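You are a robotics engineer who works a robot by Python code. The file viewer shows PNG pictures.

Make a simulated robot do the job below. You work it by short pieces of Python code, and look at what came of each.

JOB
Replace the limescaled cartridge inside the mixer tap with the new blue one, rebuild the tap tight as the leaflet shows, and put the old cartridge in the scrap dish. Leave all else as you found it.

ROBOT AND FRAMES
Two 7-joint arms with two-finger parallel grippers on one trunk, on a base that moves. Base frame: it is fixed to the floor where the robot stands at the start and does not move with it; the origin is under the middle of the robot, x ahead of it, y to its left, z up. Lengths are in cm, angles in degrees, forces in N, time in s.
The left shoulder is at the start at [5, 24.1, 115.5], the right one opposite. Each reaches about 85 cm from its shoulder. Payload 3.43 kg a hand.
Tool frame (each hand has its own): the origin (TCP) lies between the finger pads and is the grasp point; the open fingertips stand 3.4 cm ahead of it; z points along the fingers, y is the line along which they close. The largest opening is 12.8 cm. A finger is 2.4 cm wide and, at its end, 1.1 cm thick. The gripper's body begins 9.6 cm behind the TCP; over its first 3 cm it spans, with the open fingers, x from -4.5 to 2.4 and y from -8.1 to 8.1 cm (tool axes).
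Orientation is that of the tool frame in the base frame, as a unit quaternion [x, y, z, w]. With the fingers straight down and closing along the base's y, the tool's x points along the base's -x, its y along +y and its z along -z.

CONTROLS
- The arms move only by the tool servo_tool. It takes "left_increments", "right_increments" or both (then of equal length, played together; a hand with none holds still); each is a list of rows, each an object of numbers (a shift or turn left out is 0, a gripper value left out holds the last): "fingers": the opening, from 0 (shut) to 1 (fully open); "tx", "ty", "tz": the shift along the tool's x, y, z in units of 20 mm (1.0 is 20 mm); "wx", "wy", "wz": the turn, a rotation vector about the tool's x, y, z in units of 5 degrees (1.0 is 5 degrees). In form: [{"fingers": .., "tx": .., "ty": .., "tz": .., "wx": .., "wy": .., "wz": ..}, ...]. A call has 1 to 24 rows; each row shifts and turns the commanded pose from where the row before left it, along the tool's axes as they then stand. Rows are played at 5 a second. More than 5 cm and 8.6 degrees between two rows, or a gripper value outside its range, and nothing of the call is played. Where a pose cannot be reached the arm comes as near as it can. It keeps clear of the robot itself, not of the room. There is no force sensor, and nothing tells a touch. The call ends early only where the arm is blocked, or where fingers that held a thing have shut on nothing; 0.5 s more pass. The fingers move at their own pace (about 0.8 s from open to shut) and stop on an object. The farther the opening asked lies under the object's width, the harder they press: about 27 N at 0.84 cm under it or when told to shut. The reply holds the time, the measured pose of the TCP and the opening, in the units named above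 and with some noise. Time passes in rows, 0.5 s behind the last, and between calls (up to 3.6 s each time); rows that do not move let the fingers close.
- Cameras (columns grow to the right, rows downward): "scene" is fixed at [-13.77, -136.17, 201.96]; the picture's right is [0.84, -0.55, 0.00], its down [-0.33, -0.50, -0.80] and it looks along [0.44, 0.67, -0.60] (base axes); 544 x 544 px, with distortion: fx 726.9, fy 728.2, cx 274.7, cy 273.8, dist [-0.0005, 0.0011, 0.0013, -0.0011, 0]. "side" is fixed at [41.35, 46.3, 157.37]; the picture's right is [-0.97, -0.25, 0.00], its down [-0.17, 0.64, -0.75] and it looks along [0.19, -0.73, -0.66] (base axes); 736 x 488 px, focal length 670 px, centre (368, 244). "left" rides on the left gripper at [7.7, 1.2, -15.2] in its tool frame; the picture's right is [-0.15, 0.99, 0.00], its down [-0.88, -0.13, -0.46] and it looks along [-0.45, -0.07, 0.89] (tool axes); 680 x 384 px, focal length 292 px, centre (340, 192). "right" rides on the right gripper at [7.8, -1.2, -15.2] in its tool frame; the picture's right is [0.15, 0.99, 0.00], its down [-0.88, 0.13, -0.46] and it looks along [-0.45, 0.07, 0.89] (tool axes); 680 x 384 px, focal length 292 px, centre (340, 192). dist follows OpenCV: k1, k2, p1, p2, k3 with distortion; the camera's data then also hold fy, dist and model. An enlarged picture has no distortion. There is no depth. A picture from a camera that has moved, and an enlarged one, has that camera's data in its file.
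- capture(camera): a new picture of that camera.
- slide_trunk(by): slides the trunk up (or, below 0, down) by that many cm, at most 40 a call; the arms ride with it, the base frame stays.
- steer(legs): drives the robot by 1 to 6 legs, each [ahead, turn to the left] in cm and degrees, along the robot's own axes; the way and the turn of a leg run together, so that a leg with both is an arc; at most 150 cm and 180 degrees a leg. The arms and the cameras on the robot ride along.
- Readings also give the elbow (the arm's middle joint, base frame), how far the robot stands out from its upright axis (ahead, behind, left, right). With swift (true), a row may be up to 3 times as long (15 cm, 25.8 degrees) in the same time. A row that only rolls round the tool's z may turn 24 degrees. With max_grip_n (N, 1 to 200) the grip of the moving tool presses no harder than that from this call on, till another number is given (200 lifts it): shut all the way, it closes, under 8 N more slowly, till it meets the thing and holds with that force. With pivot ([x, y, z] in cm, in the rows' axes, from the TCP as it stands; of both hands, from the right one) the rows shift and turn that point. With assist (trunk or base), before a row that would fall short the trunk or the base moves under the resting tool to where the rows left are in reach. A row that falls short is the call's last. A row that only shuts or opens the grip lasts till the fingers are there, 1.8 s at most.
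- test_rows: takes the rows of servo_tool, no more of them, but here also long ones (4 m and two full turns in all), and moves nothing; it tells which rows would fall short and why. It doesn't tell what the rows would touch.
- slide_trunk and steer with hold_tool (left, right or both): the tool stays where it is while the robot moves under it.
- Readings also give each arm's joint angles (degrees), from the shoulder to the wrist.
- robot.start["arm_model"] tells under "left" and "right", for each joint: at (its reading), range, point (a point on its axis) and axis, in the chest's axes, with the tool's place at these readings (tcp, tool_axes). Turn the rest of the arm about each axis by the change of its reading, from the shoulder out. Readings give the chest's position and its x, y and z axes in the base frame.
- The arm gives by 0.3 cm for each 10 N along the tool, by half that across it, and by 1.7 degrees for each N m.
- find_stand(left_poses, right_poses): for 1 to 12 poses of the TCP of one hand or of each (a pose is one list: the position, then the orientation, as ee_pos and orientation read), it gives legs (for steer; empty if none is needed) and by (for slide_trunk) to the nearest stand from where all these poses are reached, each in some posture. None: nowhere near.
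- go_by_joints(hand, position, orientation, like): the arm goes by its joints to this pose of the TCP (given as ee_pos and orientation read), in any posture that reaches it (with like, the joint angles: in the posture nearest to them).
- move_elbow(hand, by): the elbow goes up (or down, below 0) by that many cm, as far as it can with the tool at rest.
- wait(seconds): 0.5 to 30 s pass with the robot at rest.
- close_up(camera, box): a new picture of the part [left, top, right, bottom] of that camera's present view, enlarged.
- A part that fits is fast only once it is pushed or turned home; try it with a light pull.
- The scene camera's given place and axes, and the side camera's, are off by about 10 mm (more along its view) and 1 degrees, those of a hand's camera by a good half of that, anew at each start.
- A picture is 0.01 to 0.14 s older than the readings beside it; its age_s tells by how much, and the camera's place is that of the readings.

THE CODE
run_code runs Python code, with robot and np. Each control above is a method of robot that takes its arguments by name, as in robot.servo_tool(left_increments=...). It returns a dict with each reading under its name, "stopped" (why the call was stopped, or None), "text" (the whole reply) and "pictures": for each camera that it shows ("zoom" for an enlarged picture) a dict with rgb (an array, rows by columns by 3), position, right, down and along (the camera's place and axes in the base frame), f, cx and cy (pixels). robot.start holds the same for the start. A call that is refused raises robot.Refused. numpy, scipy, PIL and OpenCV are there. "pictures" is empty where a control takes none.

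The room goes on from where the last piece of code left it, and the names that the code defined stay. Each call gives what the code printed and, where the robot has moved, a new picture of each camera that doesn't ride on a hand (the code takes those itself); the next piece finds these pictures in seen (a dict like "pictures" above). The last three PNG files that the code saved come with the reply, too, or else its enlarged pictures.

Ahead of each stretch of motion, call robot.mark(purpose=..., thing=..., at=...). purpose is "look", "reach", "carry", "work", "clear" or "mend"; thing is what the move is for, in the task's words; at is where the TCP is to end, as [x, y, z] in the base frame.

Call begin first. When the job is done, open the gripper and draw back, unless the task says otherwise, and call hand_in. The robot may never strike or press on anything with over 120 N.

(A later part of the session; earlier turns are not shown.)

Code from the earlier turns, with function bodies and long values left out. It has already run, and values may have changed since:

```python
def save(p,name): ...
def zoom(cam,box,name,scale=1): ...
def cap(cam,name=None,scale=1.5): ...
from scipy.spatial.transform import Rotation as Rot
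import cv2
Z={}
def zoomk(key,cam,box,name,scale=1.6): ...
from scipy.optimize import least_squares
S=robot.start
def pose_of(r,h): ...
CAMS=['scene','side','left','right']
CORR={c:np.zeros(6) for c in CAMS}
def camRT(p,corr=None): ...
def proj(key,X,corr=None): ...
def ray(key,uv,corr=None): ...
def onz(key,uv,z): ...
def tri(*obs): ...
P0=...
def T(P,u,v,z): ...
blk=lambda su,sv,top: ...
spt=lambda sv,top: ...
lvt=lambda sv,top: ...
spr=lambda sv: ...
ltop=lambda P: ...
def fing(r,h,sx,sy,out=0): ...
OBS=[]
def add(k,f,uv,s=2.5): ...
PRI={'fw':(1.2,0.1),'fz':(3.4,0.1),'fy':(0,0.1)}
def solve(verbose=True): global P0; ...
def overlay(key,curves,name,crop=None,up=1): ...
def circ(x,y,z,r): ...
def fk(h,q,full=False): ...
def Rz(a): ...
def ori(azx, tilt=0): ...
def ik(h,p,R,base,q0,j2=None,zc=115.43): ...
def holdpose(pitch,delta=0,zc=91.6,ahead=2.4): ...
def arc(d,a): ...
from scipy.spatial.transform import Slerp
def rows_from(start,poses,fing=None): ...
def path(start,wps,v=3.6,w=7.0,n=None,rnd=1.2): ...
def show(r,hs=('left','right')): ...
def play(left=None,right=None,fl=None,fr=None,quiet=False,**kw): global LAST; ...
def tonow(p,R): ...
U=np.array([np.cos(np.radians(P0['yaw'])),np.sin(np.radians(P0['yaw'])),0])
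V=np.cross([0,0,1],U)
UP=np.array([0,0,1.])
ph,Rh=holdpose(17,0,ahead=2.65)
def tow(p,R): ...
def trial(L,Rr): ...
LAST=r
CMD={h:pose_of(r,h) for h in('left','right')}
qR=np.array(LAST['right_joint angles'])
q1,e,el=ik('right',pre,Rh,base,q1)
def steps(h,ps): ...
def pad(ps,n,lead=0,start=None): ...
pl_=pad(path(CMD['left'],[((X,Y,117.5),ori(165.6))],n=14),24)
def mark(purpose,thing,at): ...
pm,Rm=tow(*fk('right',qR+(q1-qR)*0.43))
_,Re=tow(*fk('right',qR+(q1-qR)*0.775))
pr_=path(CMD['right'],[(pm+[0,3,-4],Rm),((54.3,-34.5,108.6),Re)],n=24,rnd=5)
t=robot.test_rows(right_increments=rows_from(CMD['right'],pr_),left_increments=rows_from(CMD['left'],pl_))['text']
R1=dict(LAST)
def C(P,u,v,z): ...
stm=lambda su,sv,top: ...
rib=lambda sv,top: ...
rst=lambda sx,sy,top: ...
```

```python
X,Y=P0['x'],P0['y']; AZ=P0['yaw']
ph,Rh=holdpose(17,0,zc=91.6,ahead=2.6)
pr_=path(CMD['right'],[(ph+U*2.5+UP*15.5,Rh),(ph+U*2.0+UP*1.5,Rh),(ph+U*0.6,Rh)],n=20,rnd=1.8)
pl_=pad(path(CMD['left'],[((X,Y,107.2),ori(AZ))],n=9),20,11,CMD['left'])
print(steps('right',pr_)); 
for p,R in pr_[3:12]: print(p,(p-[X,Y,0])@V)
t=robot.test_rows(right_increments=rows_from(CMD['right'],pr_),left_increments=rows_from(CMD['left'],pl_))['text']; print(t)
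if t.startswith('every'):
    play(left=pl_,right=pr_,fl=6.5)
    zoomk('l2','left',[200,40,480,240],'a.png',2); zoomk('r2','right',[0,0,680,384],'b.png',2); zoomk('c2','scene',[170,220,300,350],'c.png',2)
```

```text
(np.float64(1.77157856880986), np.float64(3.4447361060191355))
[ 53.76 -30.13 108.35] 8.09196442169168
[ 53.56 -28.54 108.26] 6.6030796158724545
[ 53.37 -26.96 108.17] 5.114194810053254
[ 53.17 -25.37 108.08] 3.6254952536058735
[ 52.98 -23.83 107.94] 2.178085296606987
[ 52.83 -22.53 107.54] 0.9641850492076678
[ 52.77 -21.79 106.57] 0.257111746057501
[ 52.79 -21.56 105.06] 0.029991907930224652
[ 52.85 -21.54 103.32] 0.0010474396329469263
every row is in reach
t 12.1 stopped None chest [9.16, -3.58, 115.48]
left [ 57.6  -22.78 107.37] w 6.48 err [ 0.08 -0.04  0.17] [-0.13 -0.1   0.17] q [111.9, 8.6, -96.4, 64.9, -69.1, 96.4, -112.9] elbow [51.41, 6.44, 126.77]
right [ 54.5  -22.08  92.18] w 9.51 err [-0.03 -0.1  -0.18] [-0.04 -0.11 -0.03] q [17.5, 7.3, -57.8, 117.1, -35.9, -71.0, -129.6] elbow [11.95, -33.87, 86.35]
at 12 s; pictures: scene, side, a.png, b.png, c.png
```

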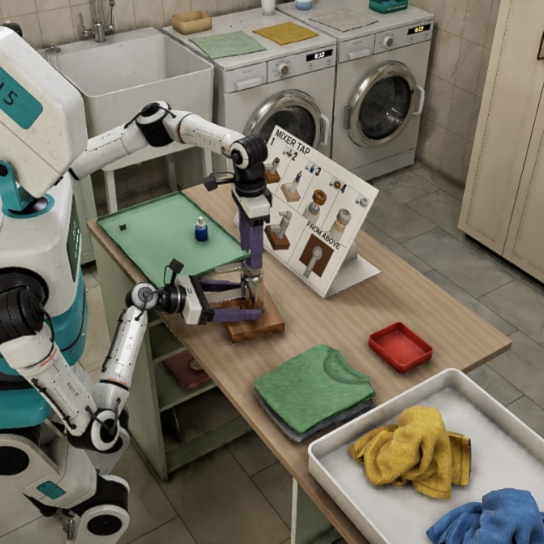

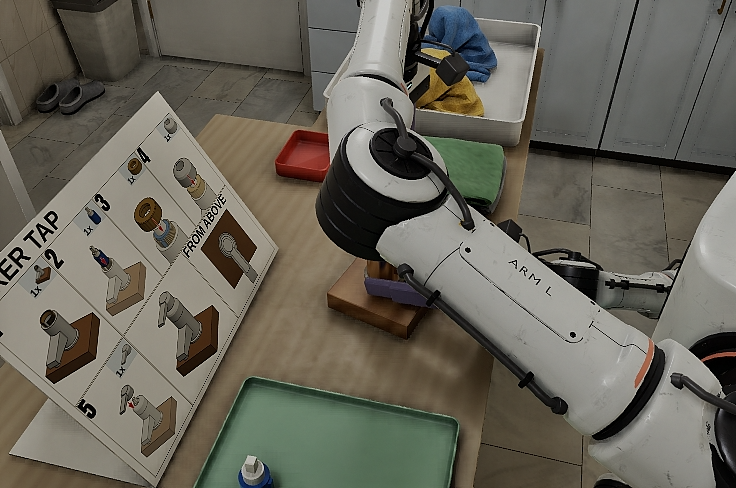

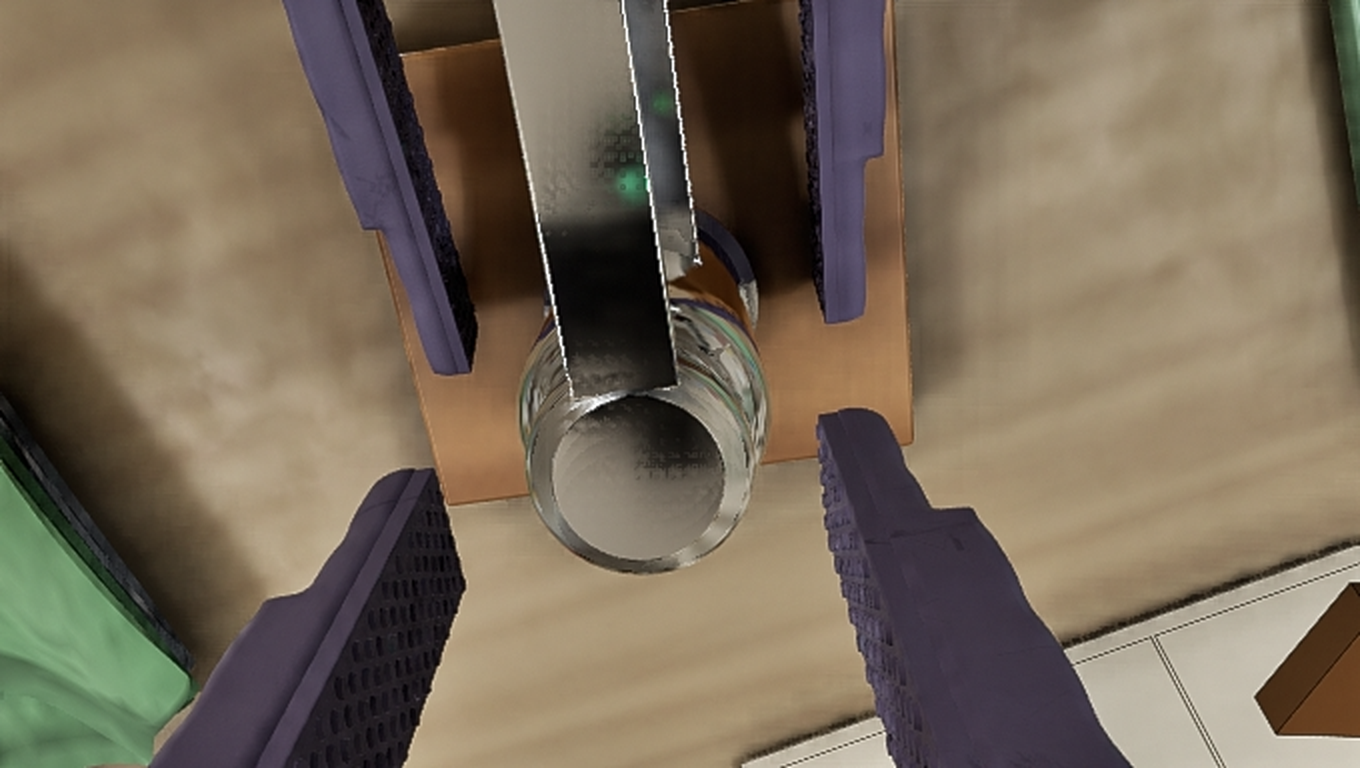

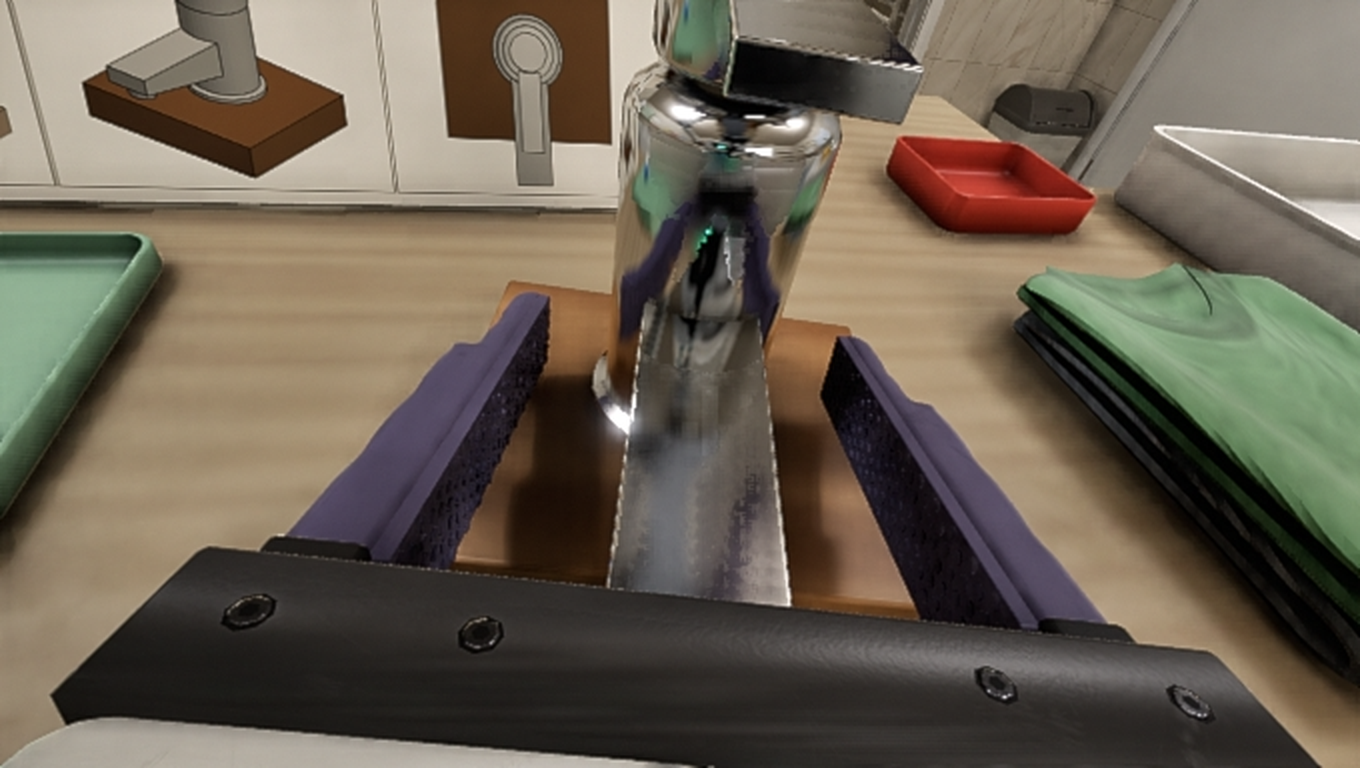

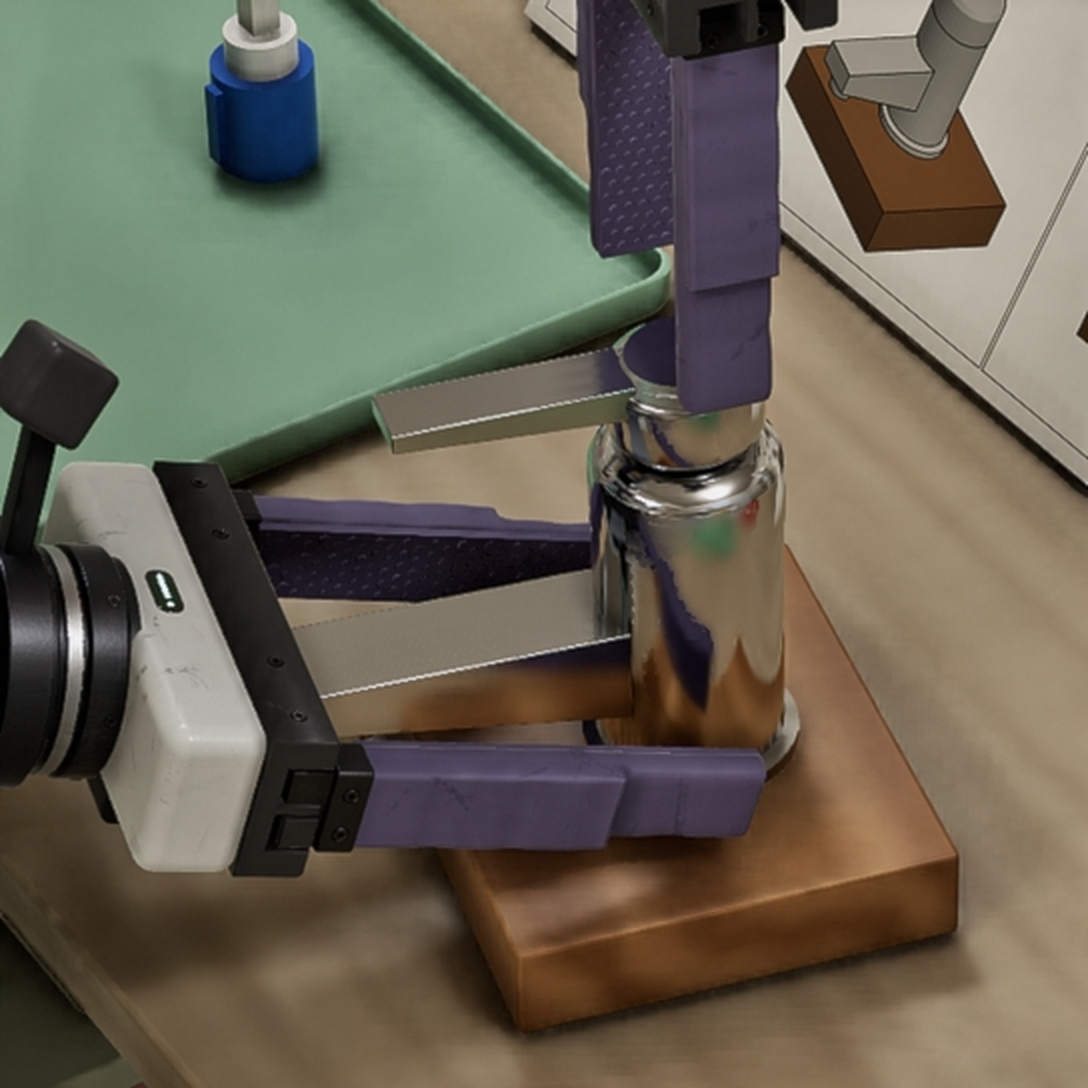

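```python
R2=dict(LAST)
new=[('l2',3,[(blk(-1,1,1),(448,506)),(blk(-1,-1,1),(914,443)),(ltop,(638,479)),(spr(-1),(699,263)),(fing(R2,'left',1,-1),(433,468)),(fing(R2,'left',-1,-1),(467,585)),(fing(R2,'left',1,1),(818,416)),(fing(R2,'right',1,1),(471,372)),(fing(R2,'right',1,-1),(826,323))]),
('r2',3,[(blk(-1,-1,1),(509,281)),(blk(-1,1,1),(849,326)),(spr(-1),(643,304)),(spr(1),(761,320))]),
('r2',8,[(lvt(-1,1),(735,40)),(lvt(1,1),(923,68)),(lvt(-1,0),(727,97)),(lvt(1,0),(902,124))]),
('c2',2.5,[(lvt(-1,1),(372,397)),(lvt(1,1),(392,435)),(fing(R2,'left',1,1),(603,257))])]
for k,s,l in new:
    print(k,[tuple((proj(k,f(P0))-uv).round(0)) for f,uv in l])
    for f,uv in l: add(k,f,uv,s)
solve()
X,Y=P0['x'],P0['y']; AZ=P0['yaw']
zoomk('r2z','right',[270,0,470,170],None,2)
cs=[circ(X,Y,100.1,1.9),circ(X,Y,100.4,2.15),circ(X,Y,98.6,2.7),circ(X,Y,96.2,2.7)]
overlay('r2z',cs,'a.png'); overlay('r2z',[],'b.png')
overlay('l2',[circ(X,Y,P0['top'],1.6),circ(X,Y,102.2,2.15)],'c.png',[450,300,850,620],2)
```

```text
l2 [(np.float64(-4.0), np.float64(-2.0)), (np.float64(-2.0), np.float64(-1.0)), (np.float64(-2.0), np.float64(-1.0)), (np.float64(-4.0), np.float64(-5.0)), (np.float64(1.0), np.float64(7.0)), (np.float64(-3.0), np.float64(7.0)), (np.float64(-1.0), np.float64(6.0)), (np.float64(-1.0), np.float64(1.0)), (np.float64(-2.0), np.float64(0.0))]
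r2 [(np.float64(-6.0), np.float64(7.0)), (np.float64(-5.0), np.float64(8.0)), (np.float64(-9.0), np.float64(11.0)), (np.float64(-16.0), np.float64(10.0))]
r2 [(np.float64(-41.0), np.float64(27.0)), (np.float64(-44.0), np.float64(29.0)), (np.float64(-41.0), np.float64(27.0)), (np.float64(-42.0), np.float64(27.0))]
c2 [(np.float64(1.0), np.float64(-1.0)), (np.float64(1.0), np.float64(2.0)), (np.float64(3.0), np.float64(-2.0))]
scene [-1.09  1.04  0.23 -0.05 -0.58  0.87] [0.12 0.11 0.09 0.33 0.35 0.31]
side [ 0.13 -0.33  0.04 -0.02 -0.23 -0.3 ] [0.14 0.15 0.11 0.23 0.22 0.12]
left [-0.42  0.43 -0.07  0.67 -0.12  0.07] [0.08 0.09 0.06 0.04 0.04 0.08]
right [-0.26  0.08  0.09 -0.22 -0.44  0.15] [0.12 0.12 0.12 0.06 0.05 0.1 ]
{'x': (57.46, 0.05), 'y': (-22.78, 0.03), 'yaw': (165.67, 0.12), 'zt': (86.58, 0.09), 'ua': (7.32, 0.05), 'ub': (5.49, 0.05), 'vb': (7.42, 0.03), 'hb': (2.8, 0.05), 'sl': (11.35, 0.04), 'sw': (1.56, 0.03), 'sz': (95.0, 0.07), 'szb': (93.7, 0.08), 'll': (8.46, 0.04), 'lw': (0.96, 0.02), 'lz': (102.89, 0.06), 'lzb': (102.35, 0.07), 'top': (103.02, 0.07), 'sr': (2.12, 0.05), 'srz': (94.82, 0.07), 'fw': (1.17, 0.01), 'fz': (3.29, 0.04), 'fy': (0.12, 0.02), 'cx': (63.6, 0.07), 'cy': (12.57, 0.06), 'cyaw': (181.04, 0.56), 'zf': (86.42, 0.18), 'sh': (0.5, 0.01), 'stz': (93.44, 0.1), 'sbz': (91.76, 0.1), 'ru': (1.99, 0.02), 'rw': (0.34, 0.02), 'rtz': (89.96, 0.1), 'rbz': (87.17, 0.1), 'ex': (47.44, 0.11), 'ey': (28.97, 0.11), 'ez': (88.22, 0.17)}
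{'s_tap': [1.0, 1.3, 0.8, 1.1, 0.7, 0.8, 1.5, 1.8, 1.2, 2.6, 0.9, 3.0], 'c_tap': [2.5, 1.0, 0.3, 0.4, 0.8, 1.1, 0.5, 1.0, 2.2], 'r_tap': [1.1, 3.0, 1.9, 2.9, 1.6, 1.6, 0.9, 2.0, 0.6, 1.1], 'l_tap': [2.4, 0.3, 0.5, 1.5, 3.2], 'l_fing': [4.0, 3.5, 0.8, 1.0], 'r_fing': [5.2, 2.5, 10.1, 8.2], 'c_fing': [1.6, 1.3, 3.4, 0.5], 's_fing': [2.1, 10.0], 'l_tap1': [1.8, 1.4, 2.5, 0.5, 1.4, 1.9, 1.3, 2.0, 0.7, 2.3, 1.7, 3.1], 'l_cart1': [0.4, 0.6, 0.5, 0.4, 1.3, 1.2, 0.5, 2.8, 3.3, 2.1, 1.8], 's_cart': [0.4, 0.7, 0.3, 0.9, 0.2, 1.1, 1.3, 0.5, 1.7], 'l_cart': [1.4, 2.2, 0.9, 1.9], 'c_cart1': [1.7, 1.1, 0.4, 0.5, 1.9, 1.5, 0.8, 1.0], 'l_rest': [1.6, 1.6, 1.4, 1.5, 2.0, 1.8], 'l2': [2.7, 3.3, 4.1, 5.8, 5.5, 6.1, 4.6, 3.0, 3.3], 'r2': [2.9, 2.8, 2.4, 7.5, 12.0, 11.5, 14.0, 11.3], 'c2': [1.2, 2.0, 4.1]}
at 12 s; pictures: a.png, b.png, c.png
```

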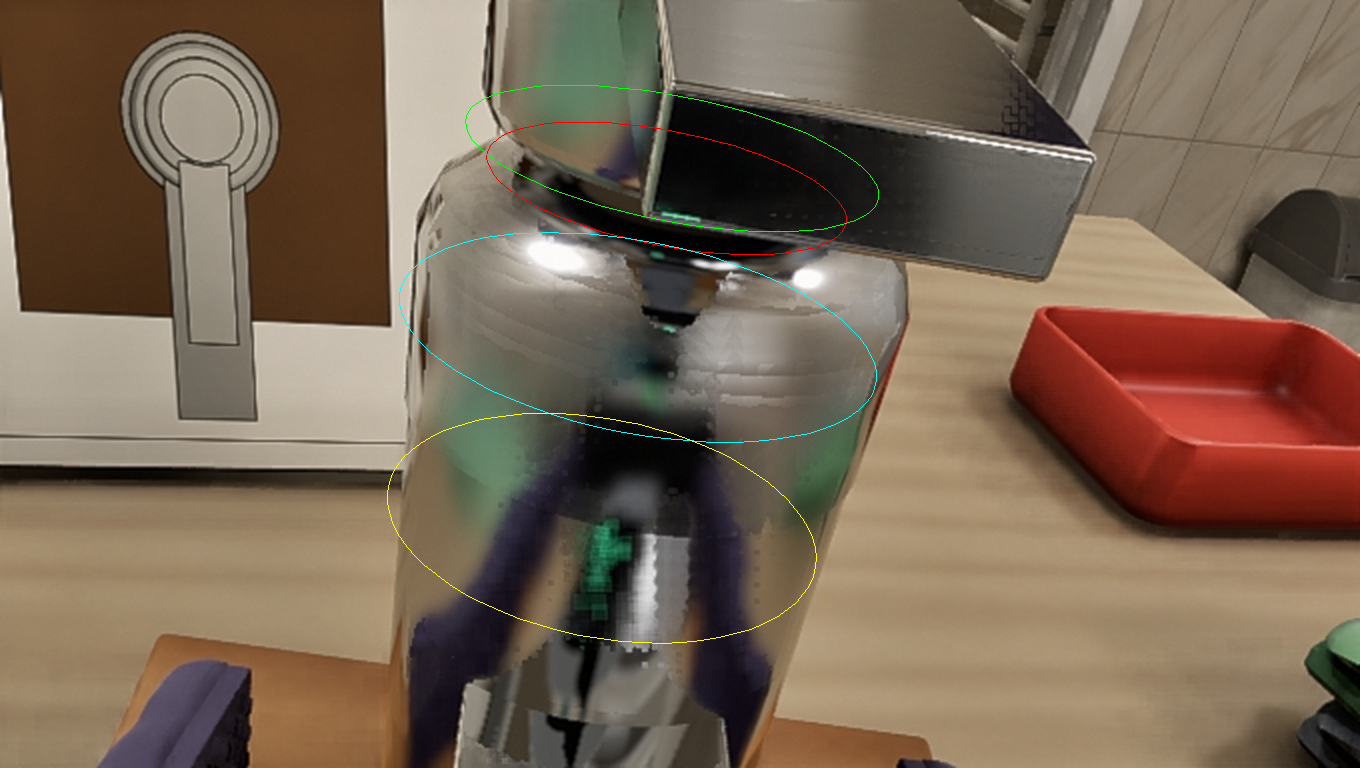

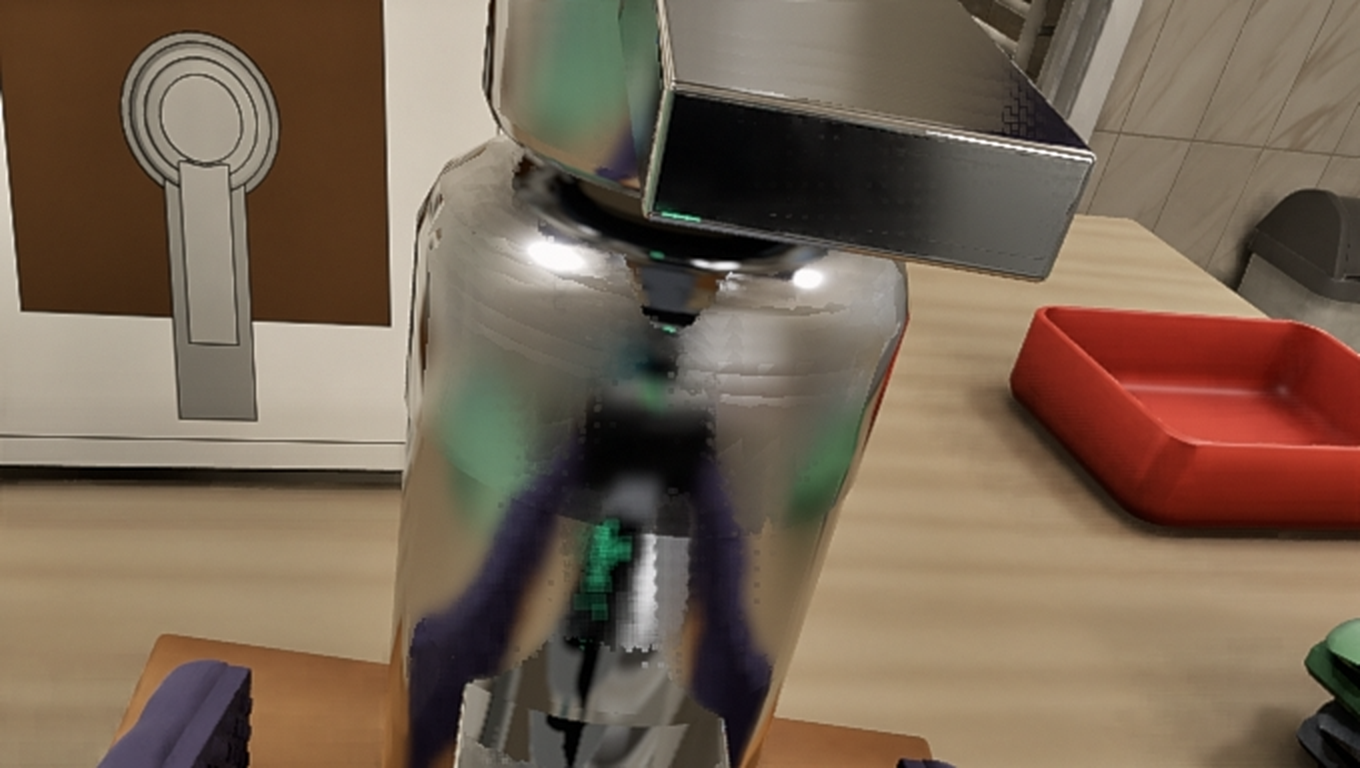

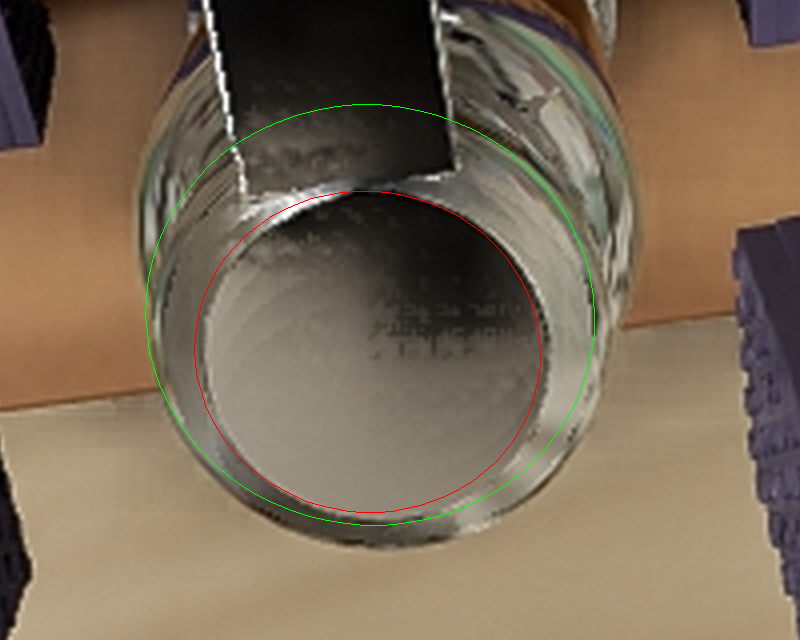

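```python
def fkw(r,h):
    t,R=fk(h,r[h+'_joint angles']); A=np.array(r['chest axes']).T
    return A@t+r['chest position'],A@R
def rawcam(p):
    R=np.stack([p['right'],p['down'],p['along']],1); U_,_,Vt=np.linalg.svd(R); return np.array(p['position']),U_@Vt
for h,r,k in [('left',S,'l0'),('left',R1,'l_tap1'),('left',R2,'l2'),('right',S,'r0'),('right',R2,'r2'),('right',R2,'r2z')]:
    c,Rc=rawcam(Z[k])
    for nm,(t,R) in (('read',pose_of(r,h)),('fk',fkw(r,h))):
        print(h,k,nm,t,'mount',R.T@(c-t),np.degrees(Rot.from_matrix(R.T@Rc).as_rotvec()))
print(CMD['left'][0],CMD['right'][0])
```

```text
left l0 read [ 30.44   2.26 114.23] mount [  7.82   1.12 -15.18] [-20.11 -23.28  96.4 ]
left l0 fk [ 30.43   2.21 114.18] mount [  7.79   1.18 -15.24] [-20.03 -23.25  96.43]
left l_tap1 read [ 57.41 -22.84 117.51] mount [  7.78   1.13 -15.19] [-20.01 -23.3   96.3 ]
left l_tap1 fk [ 57.42 -22.83 117.59] mount [  7.77   1.14 -15.12] [-19.95 -23.3   96.41]
left l2 read [ 57.6  -22.78 107.37] mount [  7.84   1.13 -15.07] [-20.05 -23.19  96.36]
left l2 fk [ 57.46 -22.78 107.31] mount [  7.73   1.17 -15.11] [-20.13 -23.28  96.37]
right r0 read [ 37.75 -33.84 113.26] mount [  7.62  -1.42 -15.26] [-22.42 -19.29  79.98]
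right r0 fk [ 37.78 -34.04 113.26] mount [  7.66  -1.23 -15.26] [-22.47 -19.29  79.99]
right r2 read [ 54.5  -22.08  92.18] mount [  7.97  -1.12 -15.24] [-22.42 -19.28  80.05]
right r2 fk [ 54.5  -22.08  92.25] mount [  7.89  -1.12 -15.23] [-22.36 -19.27  79.99]
right r2z read [ 54.5  -22.08  92.18] mount [  7.97  -1.12 -15.24] [-22.42 -19.28  80.05]
right r2z fk [ 54.5  -22.08  92.25] mount [  7.89  -1.12 -15.23] [-22.36 -19.27  79.99]
[ 57.52 -22.74 107.2 ] [ 54.53 -21.98  92.36]
at 12 s; pictures: none, as the robot has not moved
```

```python
MNT={'left':(np.array([7.75,1.16,-15.2]),Rot.from_rotvec(np.radians([-20.05,-23.27,96.38])).as_matrix()),
     'right':(np.array([7.75,-1.16,-15.2]),Rot.from_rotvec(np.radians([-22.42,-19.28,80.0])).as_matrix())}
ST={}; DS={}
def tool_from_pic(h,p):
    c,Rc=rawcam(p); R=Rc@MNT[h][1].T; return c-R@MNT[h][0],R
def mkstop(name,r,h,p):
    est=[pose_of(r,h),fkw(r,h),tool_from_pic(h,p)]
    ST[name]=(np.mean([e[0] for e in est],0),Rot.from_matrix([e[1] for e in est]).mean().as_matrix(),r[h+'_width']); DS[name]=np.zeros(6)
def tool(name,corr=None):
    d=(corr if corr and name in corr else DS)[name]; t,R,_=ST[name]
    return t+d[3:],Rot.from_rotvec(np.radians(d[:3])).as_matrix()@R
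def camRT(p,corr=None):
    c=(corr or CORR)[p['cam']]
    if p['cam'] in MNT:
        t,Rt=tool(p['stop'],corr); pos=t+Rt@MNT[p['cam']][0]; R=Rt@MNT[p['cam']][1]
    else: pos,R=rawcam(p)
    return R@Rot.from_rotvec(np.radians(c[:3])).as_matrix(), pos+R@c[3:]
for nm,r,h,ks in [('L0',S,'left',['l0','l_tap','l_fing','l_rest','l_cart']),('R0',S,'right',['r0','r_tap','r_fing']),('L1',R1,'left',['l_tap1','l_cart1']),('L2',R2,'left',['l2']),('R2',R2,'right',['r2','r2z'])]:
    mkstop(nm,r,h,Z[ks[0]])
    for k in ks: Z[k]['stop']=nm
# rebind finger points to the stops
def fingS(name,sx,sy,out=0):
    def f(P):
        t,R=tool(name,P.get('_C')); return t+R@np.array([sx*P['fw'],sy*(ST[name][2]/2+P['fy']+out),P['fz']])
    return f
NEW=[]
for k,f,uv,s in OBS:
    if 'fing.' in f.__qualname__:
        cv=dict(zip(f.__code__.co_freevars,[c.cell_contents for c in f.__closure__]))
        nm=min(ST,key=lambda n:np.linalg.norm(ST[n][0]-cv['t'])); f=fingS(nm,cv['sx'],cv['sy'],cv['out'])
    NEW.append((k,f,uv,s*0.6))
OBS=NEW
FREE=['L0','R0','L1','L2','R2']
def solve(verbose=True):
    global P0
    keys=[k for k in P0 if k!='_C']; names=CAMS+FREE; m=6*len(names)
    def unpack(x):
        C_={c:x[6*i:6*i+6] for i,c in enumerate(names)}; P=dict(zip(keys,x[m:])); P['_C']=C_; return P,C_
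    grp={}
    for o in OBS: grp.setdefault(o[0],[]).append(o)
    def res(x):
        P,C_=unpack(x); r=[]
        for k,l in grp.items(): r+=list(((proj(k,np.array([o[1](P) for o in l]),C_)-[o[2] for o in l])/np.array([o[3] for o in l])[:,None]).ravel())
        for c in CAMS: r+=list(C_[c]/((1 if c in('scene','side') else .6)*np.array([.7,.7,.7,.7,.7,1.2])))
        for c in FREE: r+=list(C_[c]/0.06)
        for k,(mu,s) in PRI.items(): r.append((P[k]-mu)/s)
        return np.array(r)
    x0=np.concatenate([CORR[c] for c in CAMS]+[DS[c] for c in FREE]+[[P0[k] for k in keys]])
    s=least_squares(res,x0,loss='soft_l1',f_scale=2,x_scale='jac')
    P,C_=unpack(s.x); sd=np.sqrt(np.diag(np.linalg.pinv(s.jac.T@s.jac))); P.pop('_C'); P0=P
    for c in CAMS: CORR[c]=C_[c]
    for c in FREE: DS[c]=C_[c]
    if verbose:
        for i,c in enumerate(names): print(c,np.round(C_[c],2),np.round(sd[6*i:6*i+6],2))
        print({k:(round(float(P[k]),2),round(float(sd[m+i]),2)) for i,k in enumerate(keys)})
        print({k:[round(float(np.linalg.norm(proj(k,o[1](P))-o[2])),1) for o in l] for k,l in grp.items()})
solve()
```

```text
scene [-1.02  0.99  0.22  0.18 -0.24  0.64] [0.09 0.09 0.08 0.27 0.26 0.31]
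side [-0.13 -0.58  0.07  0.26 -0.45 -0.25] [0.11 0.12 0.08 0.19 0.17 0.17]
left [-0.47  0.56 -0.1   0.59 -0.24  0.3 ] [0.09 0.08 0.07 0.03 0.05 0.08]
right [-0.2   0.03 -0.01 -0.38 -0.35  0.21] [0.1  0.1  0.08 0.04 0.05 0.08]
L0 [-0.   -0.03 -0.01  0.02  0.   -0.01] [0.05 0.06 0.05 0.05 0.05 0.05]
R0 [-0.01 -0.01  0.01 -0.03  0.    0.01] [0.06 0.06 0.06 0.04 0.04 0.04]
L1 [ 0.01 -0.    0.03  0.03 -0.   -0.  ] [0.05 0.05 0.05 0.04 0.04 0.05]
L2 [-0.01  0.02 -0.01 -0.01  0.    0.01] [0.06 0.06 0.06 0.04 0.03 0.05]
R2 [-0.   -0.   -0.01 -0.   -0.01 -0.01] [0.06 0.06 0.06 0.05 0.04 0.05]
{'x': (57.54, 0.04), 'y': (-22.76, 0.04), 'yaw': (165.69, 0.09), 'zt': (86.31, 0.08), 'ua': (7.32, 0.03), 'ub': (5.52, 0.04), 'vb': (7.46, 0.02), 'hb': (2.8, 0.03), 'sl': (11.36, 0.03), 'sw': (1.56, 0.02), 'sz': (94.73, 0.07), 'szb': (93.42, 0.07), 'll': (8.46, 0.03), 'lw': (0.96, 0.01), 'lz': (102.64, 0.06), 'lzb': (102.09, 0.07), 'top': (102.78, 0.07), 'sr': (2.1, 0.03), 'srz': (94.52, 0.07), 'fw': (1.16, 0.01), 'fz': (3.36, 0.05), 'fy': (0.08, 0.02), 'cx': (63.65, 0.07), 'cy': (12.65, 0.07), 'cyaw': (181.07, 0.36), 'zf': (86.34, 0.15), 'sh': (0.5, 0.0), 'stz': (93.27, 0.09), 'sbz': (91.59, 0.09), 'ru': (1.99, 0.02), 'rw': (0.34, 0.01), 'rtz': (89.78, 0.09), 'rbz': (86.99, 0.1), 'ex': (47.41, 0.1), 'ey': (28.92, 0.12), 'ez': (88.14, 0.14)}
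{'s_tap': [0.6, 1.2, 0.6, 2.0, 0.3, 1.2, 1.4, 0.6, 1.3, 1.2, 1.0, 3.1], 'c_tap': [1.9, 1.4, 0.3, 0.2, 0.5, 1.0, 0.6, 0.2, 1.3], 'r_tap': [0.5, 1.3, 1.2, 2.5, 0.9, 0.4, 0.1, 1.2, 0.5, 0.4], 'l_tap': [2.2, 0.7, 0.8, 1.0, 2.2], 'l_fing': [1.1, 0.1, 0.4, 0.4], 'r_fing': [1.8, 2.0, 0.2, 0.6], 'c_fing': [0.6, 1.7, 1.3, 1.1], 's_fing': [0.6, 1.0], 'l_tap1': [0.5, 0.8, 1.0, 0.6, 0.6, 1.1, 0.1, 0.7, 1.0, 0.5, 1.2, 0.4], 'l_cart1': [0.6, 0.3, 0.4, 0.4, 1.4, 1.2, 1.0, 1.4, 1.8, 2.3, 0.9], 's_cart': [0.6, 1.0, 0.3, 0.5, 0.7, 0.9, 1.7, 0.3, 1.2], 'l_cart': [0.8, 1.4, 1.8, 1.0], 'c_cart1': [1.1, 1.0, 0.6, 0.7, 1.7, 1.5, 0.6, 1.0], 'l_rest': [1.3, 1.0, 1.4, 1.3, 2.1, 2.0], 'l2': [0.9, 0.5, 1.1, 2.7, 2.4, 1.1, 0.7, 0.3, 0.6], 'r2': [0.9, 1.6, 3.0, 3.1, 2.3, 2.0, 1.5, 2.0], 'c2': [1.2, 1.9, 1.1]}
at 12 s; pictures: none, as the robot has not moved
```

```python
X,Y=P0['x'],P0['y']; AZ=P0['yaw']
U=np.array([np.cos(np.radians(AZ)),np.sin(np.radians(AZ)),0]); V=np.cross(UP,U)
CMD['left']=tool('L2'); CMD['right']=tool('R2'); print(CMD['left'][0],CMD['right'][0])
def snap(key,cam,box,name=None,scale=2):
    p=zoomk(key,cam,box,name,scale)
    if cam in MNT:
        nm=cam[0].upper()+'@%.1f'%LAST['clock']
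        if nm not in ST: mkstop(nm,LAST,cam,p)
        p['stop']=nm
    return p
snap('blk0','side',[320,280,420,345]); snap('cblk0','scene',[205,265,295,355])
ph,Rh=holdpose(17,0,zc=91.55,ahead=2.6)
LEVZ=103.9
pr_=pad(path(CMD['right'],[(ph,Rh)],n=3),10)
pl_=pad(path(CMD['left'],[((X,Y,LEVZ),ori(AZ))],n=6),10)
mark('reach','tap lever',(X,Y,LEVZ))
play(left=pl_,right=pr_,fl=[6.0]*7+[0]*3,fr=[7,6.5,6.2,0]+[0]*6)
snap('l3','left',[200,60,480,260],'a.png'); snap('r3','right',[200,0,520,250],'b.png'); snap('c3','scene',[205,245,295,335],'c.png')
def shift(k0,cam,box,roi):
    p=snap('tmp',cam,box); a,b=[cv2.cvtColor(np.asarray(q['rgb']).astype('uint8'),cv2.COLOR_RGB2GRAY).astype('float32')[roi[1]:roi[3],roi[0]:roi[2]] for q in (Z[k0],p)]
    W=np.eye(2,3,dtype='float32'); cc,W=cv2.findTransformECC(a,b,W,cv2.MOTION_TRANSLATION,(3,100,1e-6),None,5); return W[:,2],round(cc,3)
def tapmoved(): print('block shift px: side',shift('blk0','side',[320,280,420,345],(20,230,700,470)),'scene',shift('cblk0','scene',[205,265,295,355],(120,390,520,500)))
tapmoved(); print(tool(Z['l3']['stop'])[0],tool(Z['r3']['stop'])[0],ph)
```

```text
[ 57.51 -22.77 107.31] [ 54.5  -22.1   92.26]
t 14.8 stopped None chest [9.19, -3.58, 115.42]
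left [ 57.43 -22.66 104.06] w 4.31 err [-0.11  0.1   0.16] [-0.03 -0.23  0.06] q [109.8, 9.8, -98.9, 68.6, -70.0, 92.2, -111.5] elbow [51.37, 6.57, 125.82]
right [ 55.16 -22.19  92.33] w 6.03 err [ 0.02 -0.05  0.02] [-0.04  0.05  0.27] q [18.4, 7.1, -57.4, 116.2, -34.9, -70.5, -129.9] elbow [12.16, -33.99, 86.33]
block shift px: side (array([-0.11,  0.03], dtype=float32), 0.993) scene (array([-0.57,  0.03], dtype=float32), 0.99)
[ 57.41 -22.7  103.98] [ 55.15 -22.21  92.36] [ 55.14 -22.14  92.31]
at 15 s; pictures: scene, side, a.png, b.png, c.png
```

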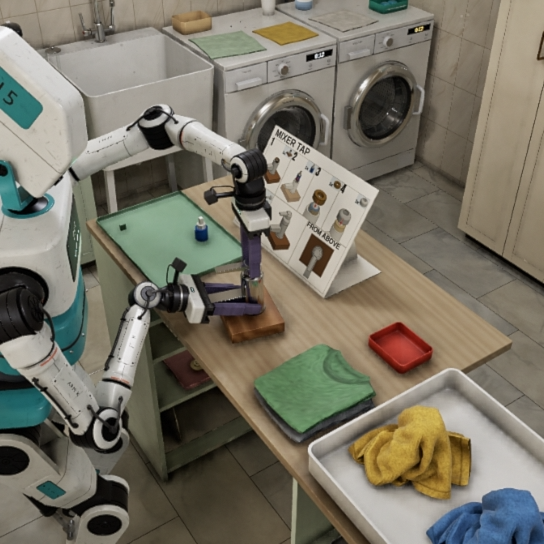

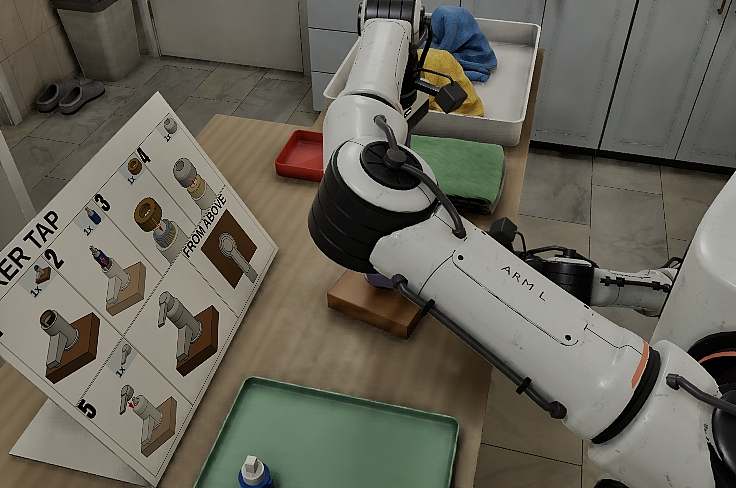

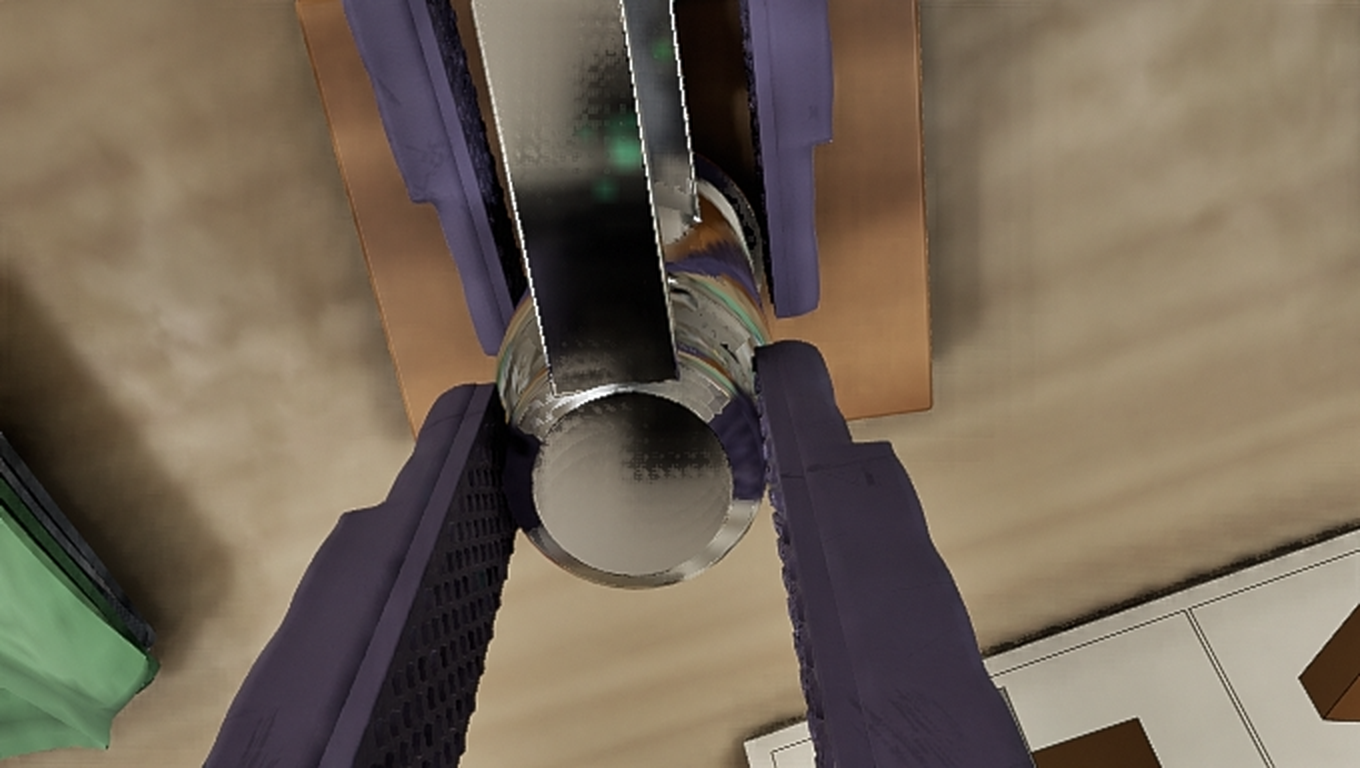

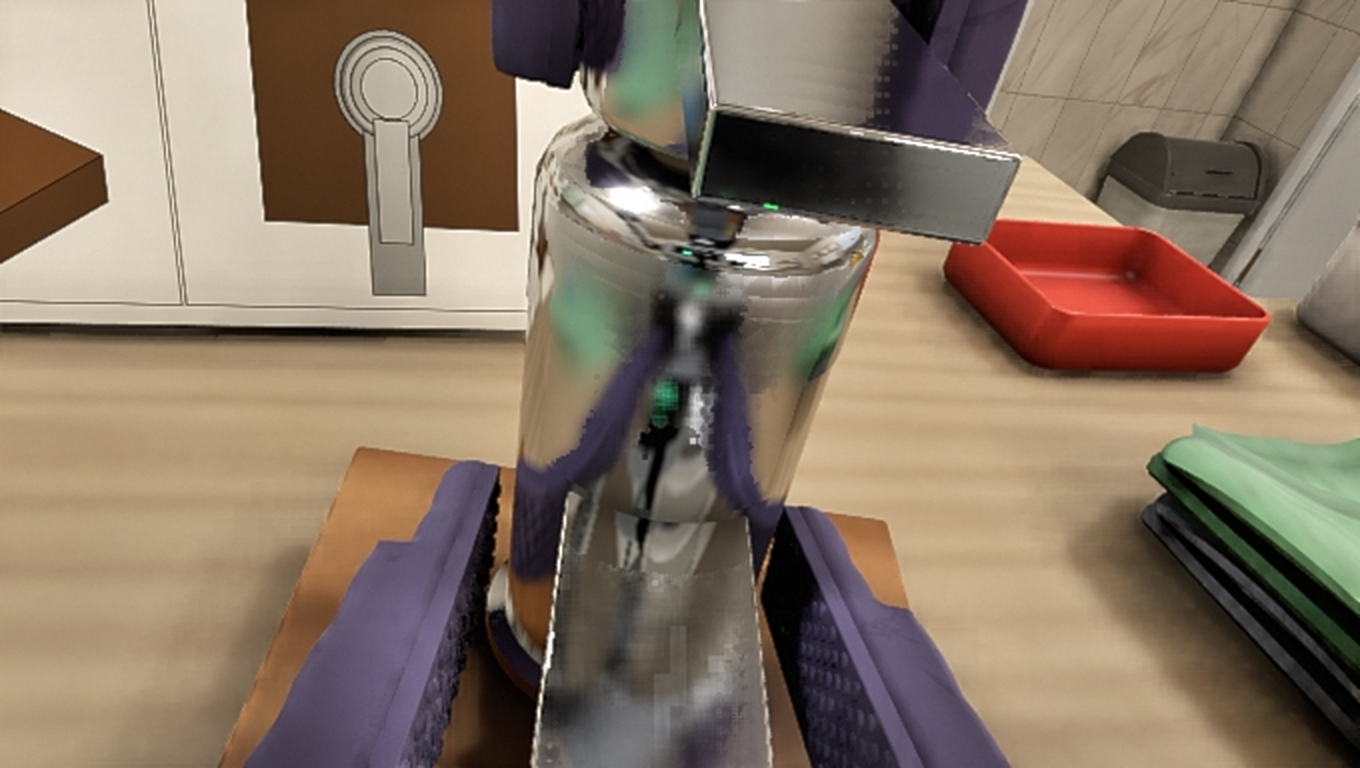

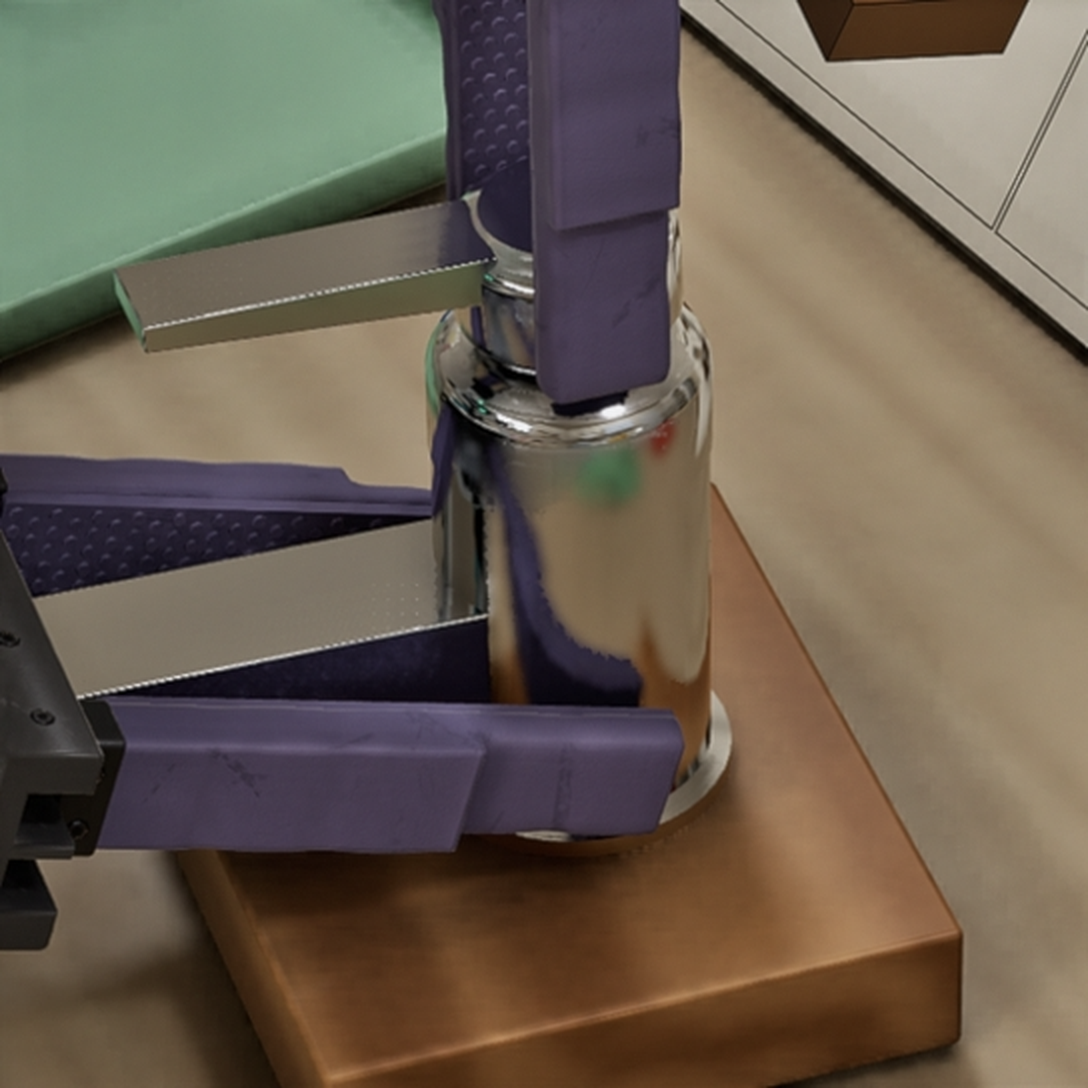

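```python
def line(h,p,R=None,n=5):
    p0,R0=CMD[h]; R=R0 if R is None else R; sl=Slerp([0,1],Rot.from_matrix([R0,R]))
    return [(p0+(np.array(p,float)-p0)*s,sl(s).as_matrix()) for s in np.linspace(0,1,n+1)[1:]]
R3=dict(LAST)
mark('work','tap lever',(X,Y,LEVZ+3))
play(left=line('left',(X,Y,LEVZ+1.3),n=6))
snap('l4','left',[200,60,480,260],'a.png'); snap('r4','right',[200,0,520,250],'b.png'); snap('c4','scene',[205,245,295,335],'c.png',1.4)
tapmoved(); print(tool(Z['l4']['stop'])[0],tool(Z['r4']['stop'])[0])
```

```text
t 16.3 stopped None chest [9.19, -3.59, 115.42]
left [ 57.35 -22.7  105.18] w 4.31 err [-0.19  0.06 -0.02] [-0.01 -0.11  0.06] q [110.7, 9.4, -98.2, 67.3, -69.4, 93.6, -112.0] elbow [51.3, 6.44, 126.22]
right [ 55.16 -22.19  92.33] w 6.03 err [ 0.02 -0.05  0.02] [-0.04  0.05  0.27] q [18.4, 7.0, -57.4, 116.2, -34.8, -70.5, -129.9] elbow [12.16, -33.99, 86.33]
block shift px: side (array([-0.14,  0.04], dtype=float32), 0.993) scene (array([-0.53,  0.02], dtype=float32), 0.99)
[ 57.37 -22.75 105.17] [ 55.16 -22.18  92.37]
at 16 s; pictures: scene, side, a.png, b.png, c.png
```

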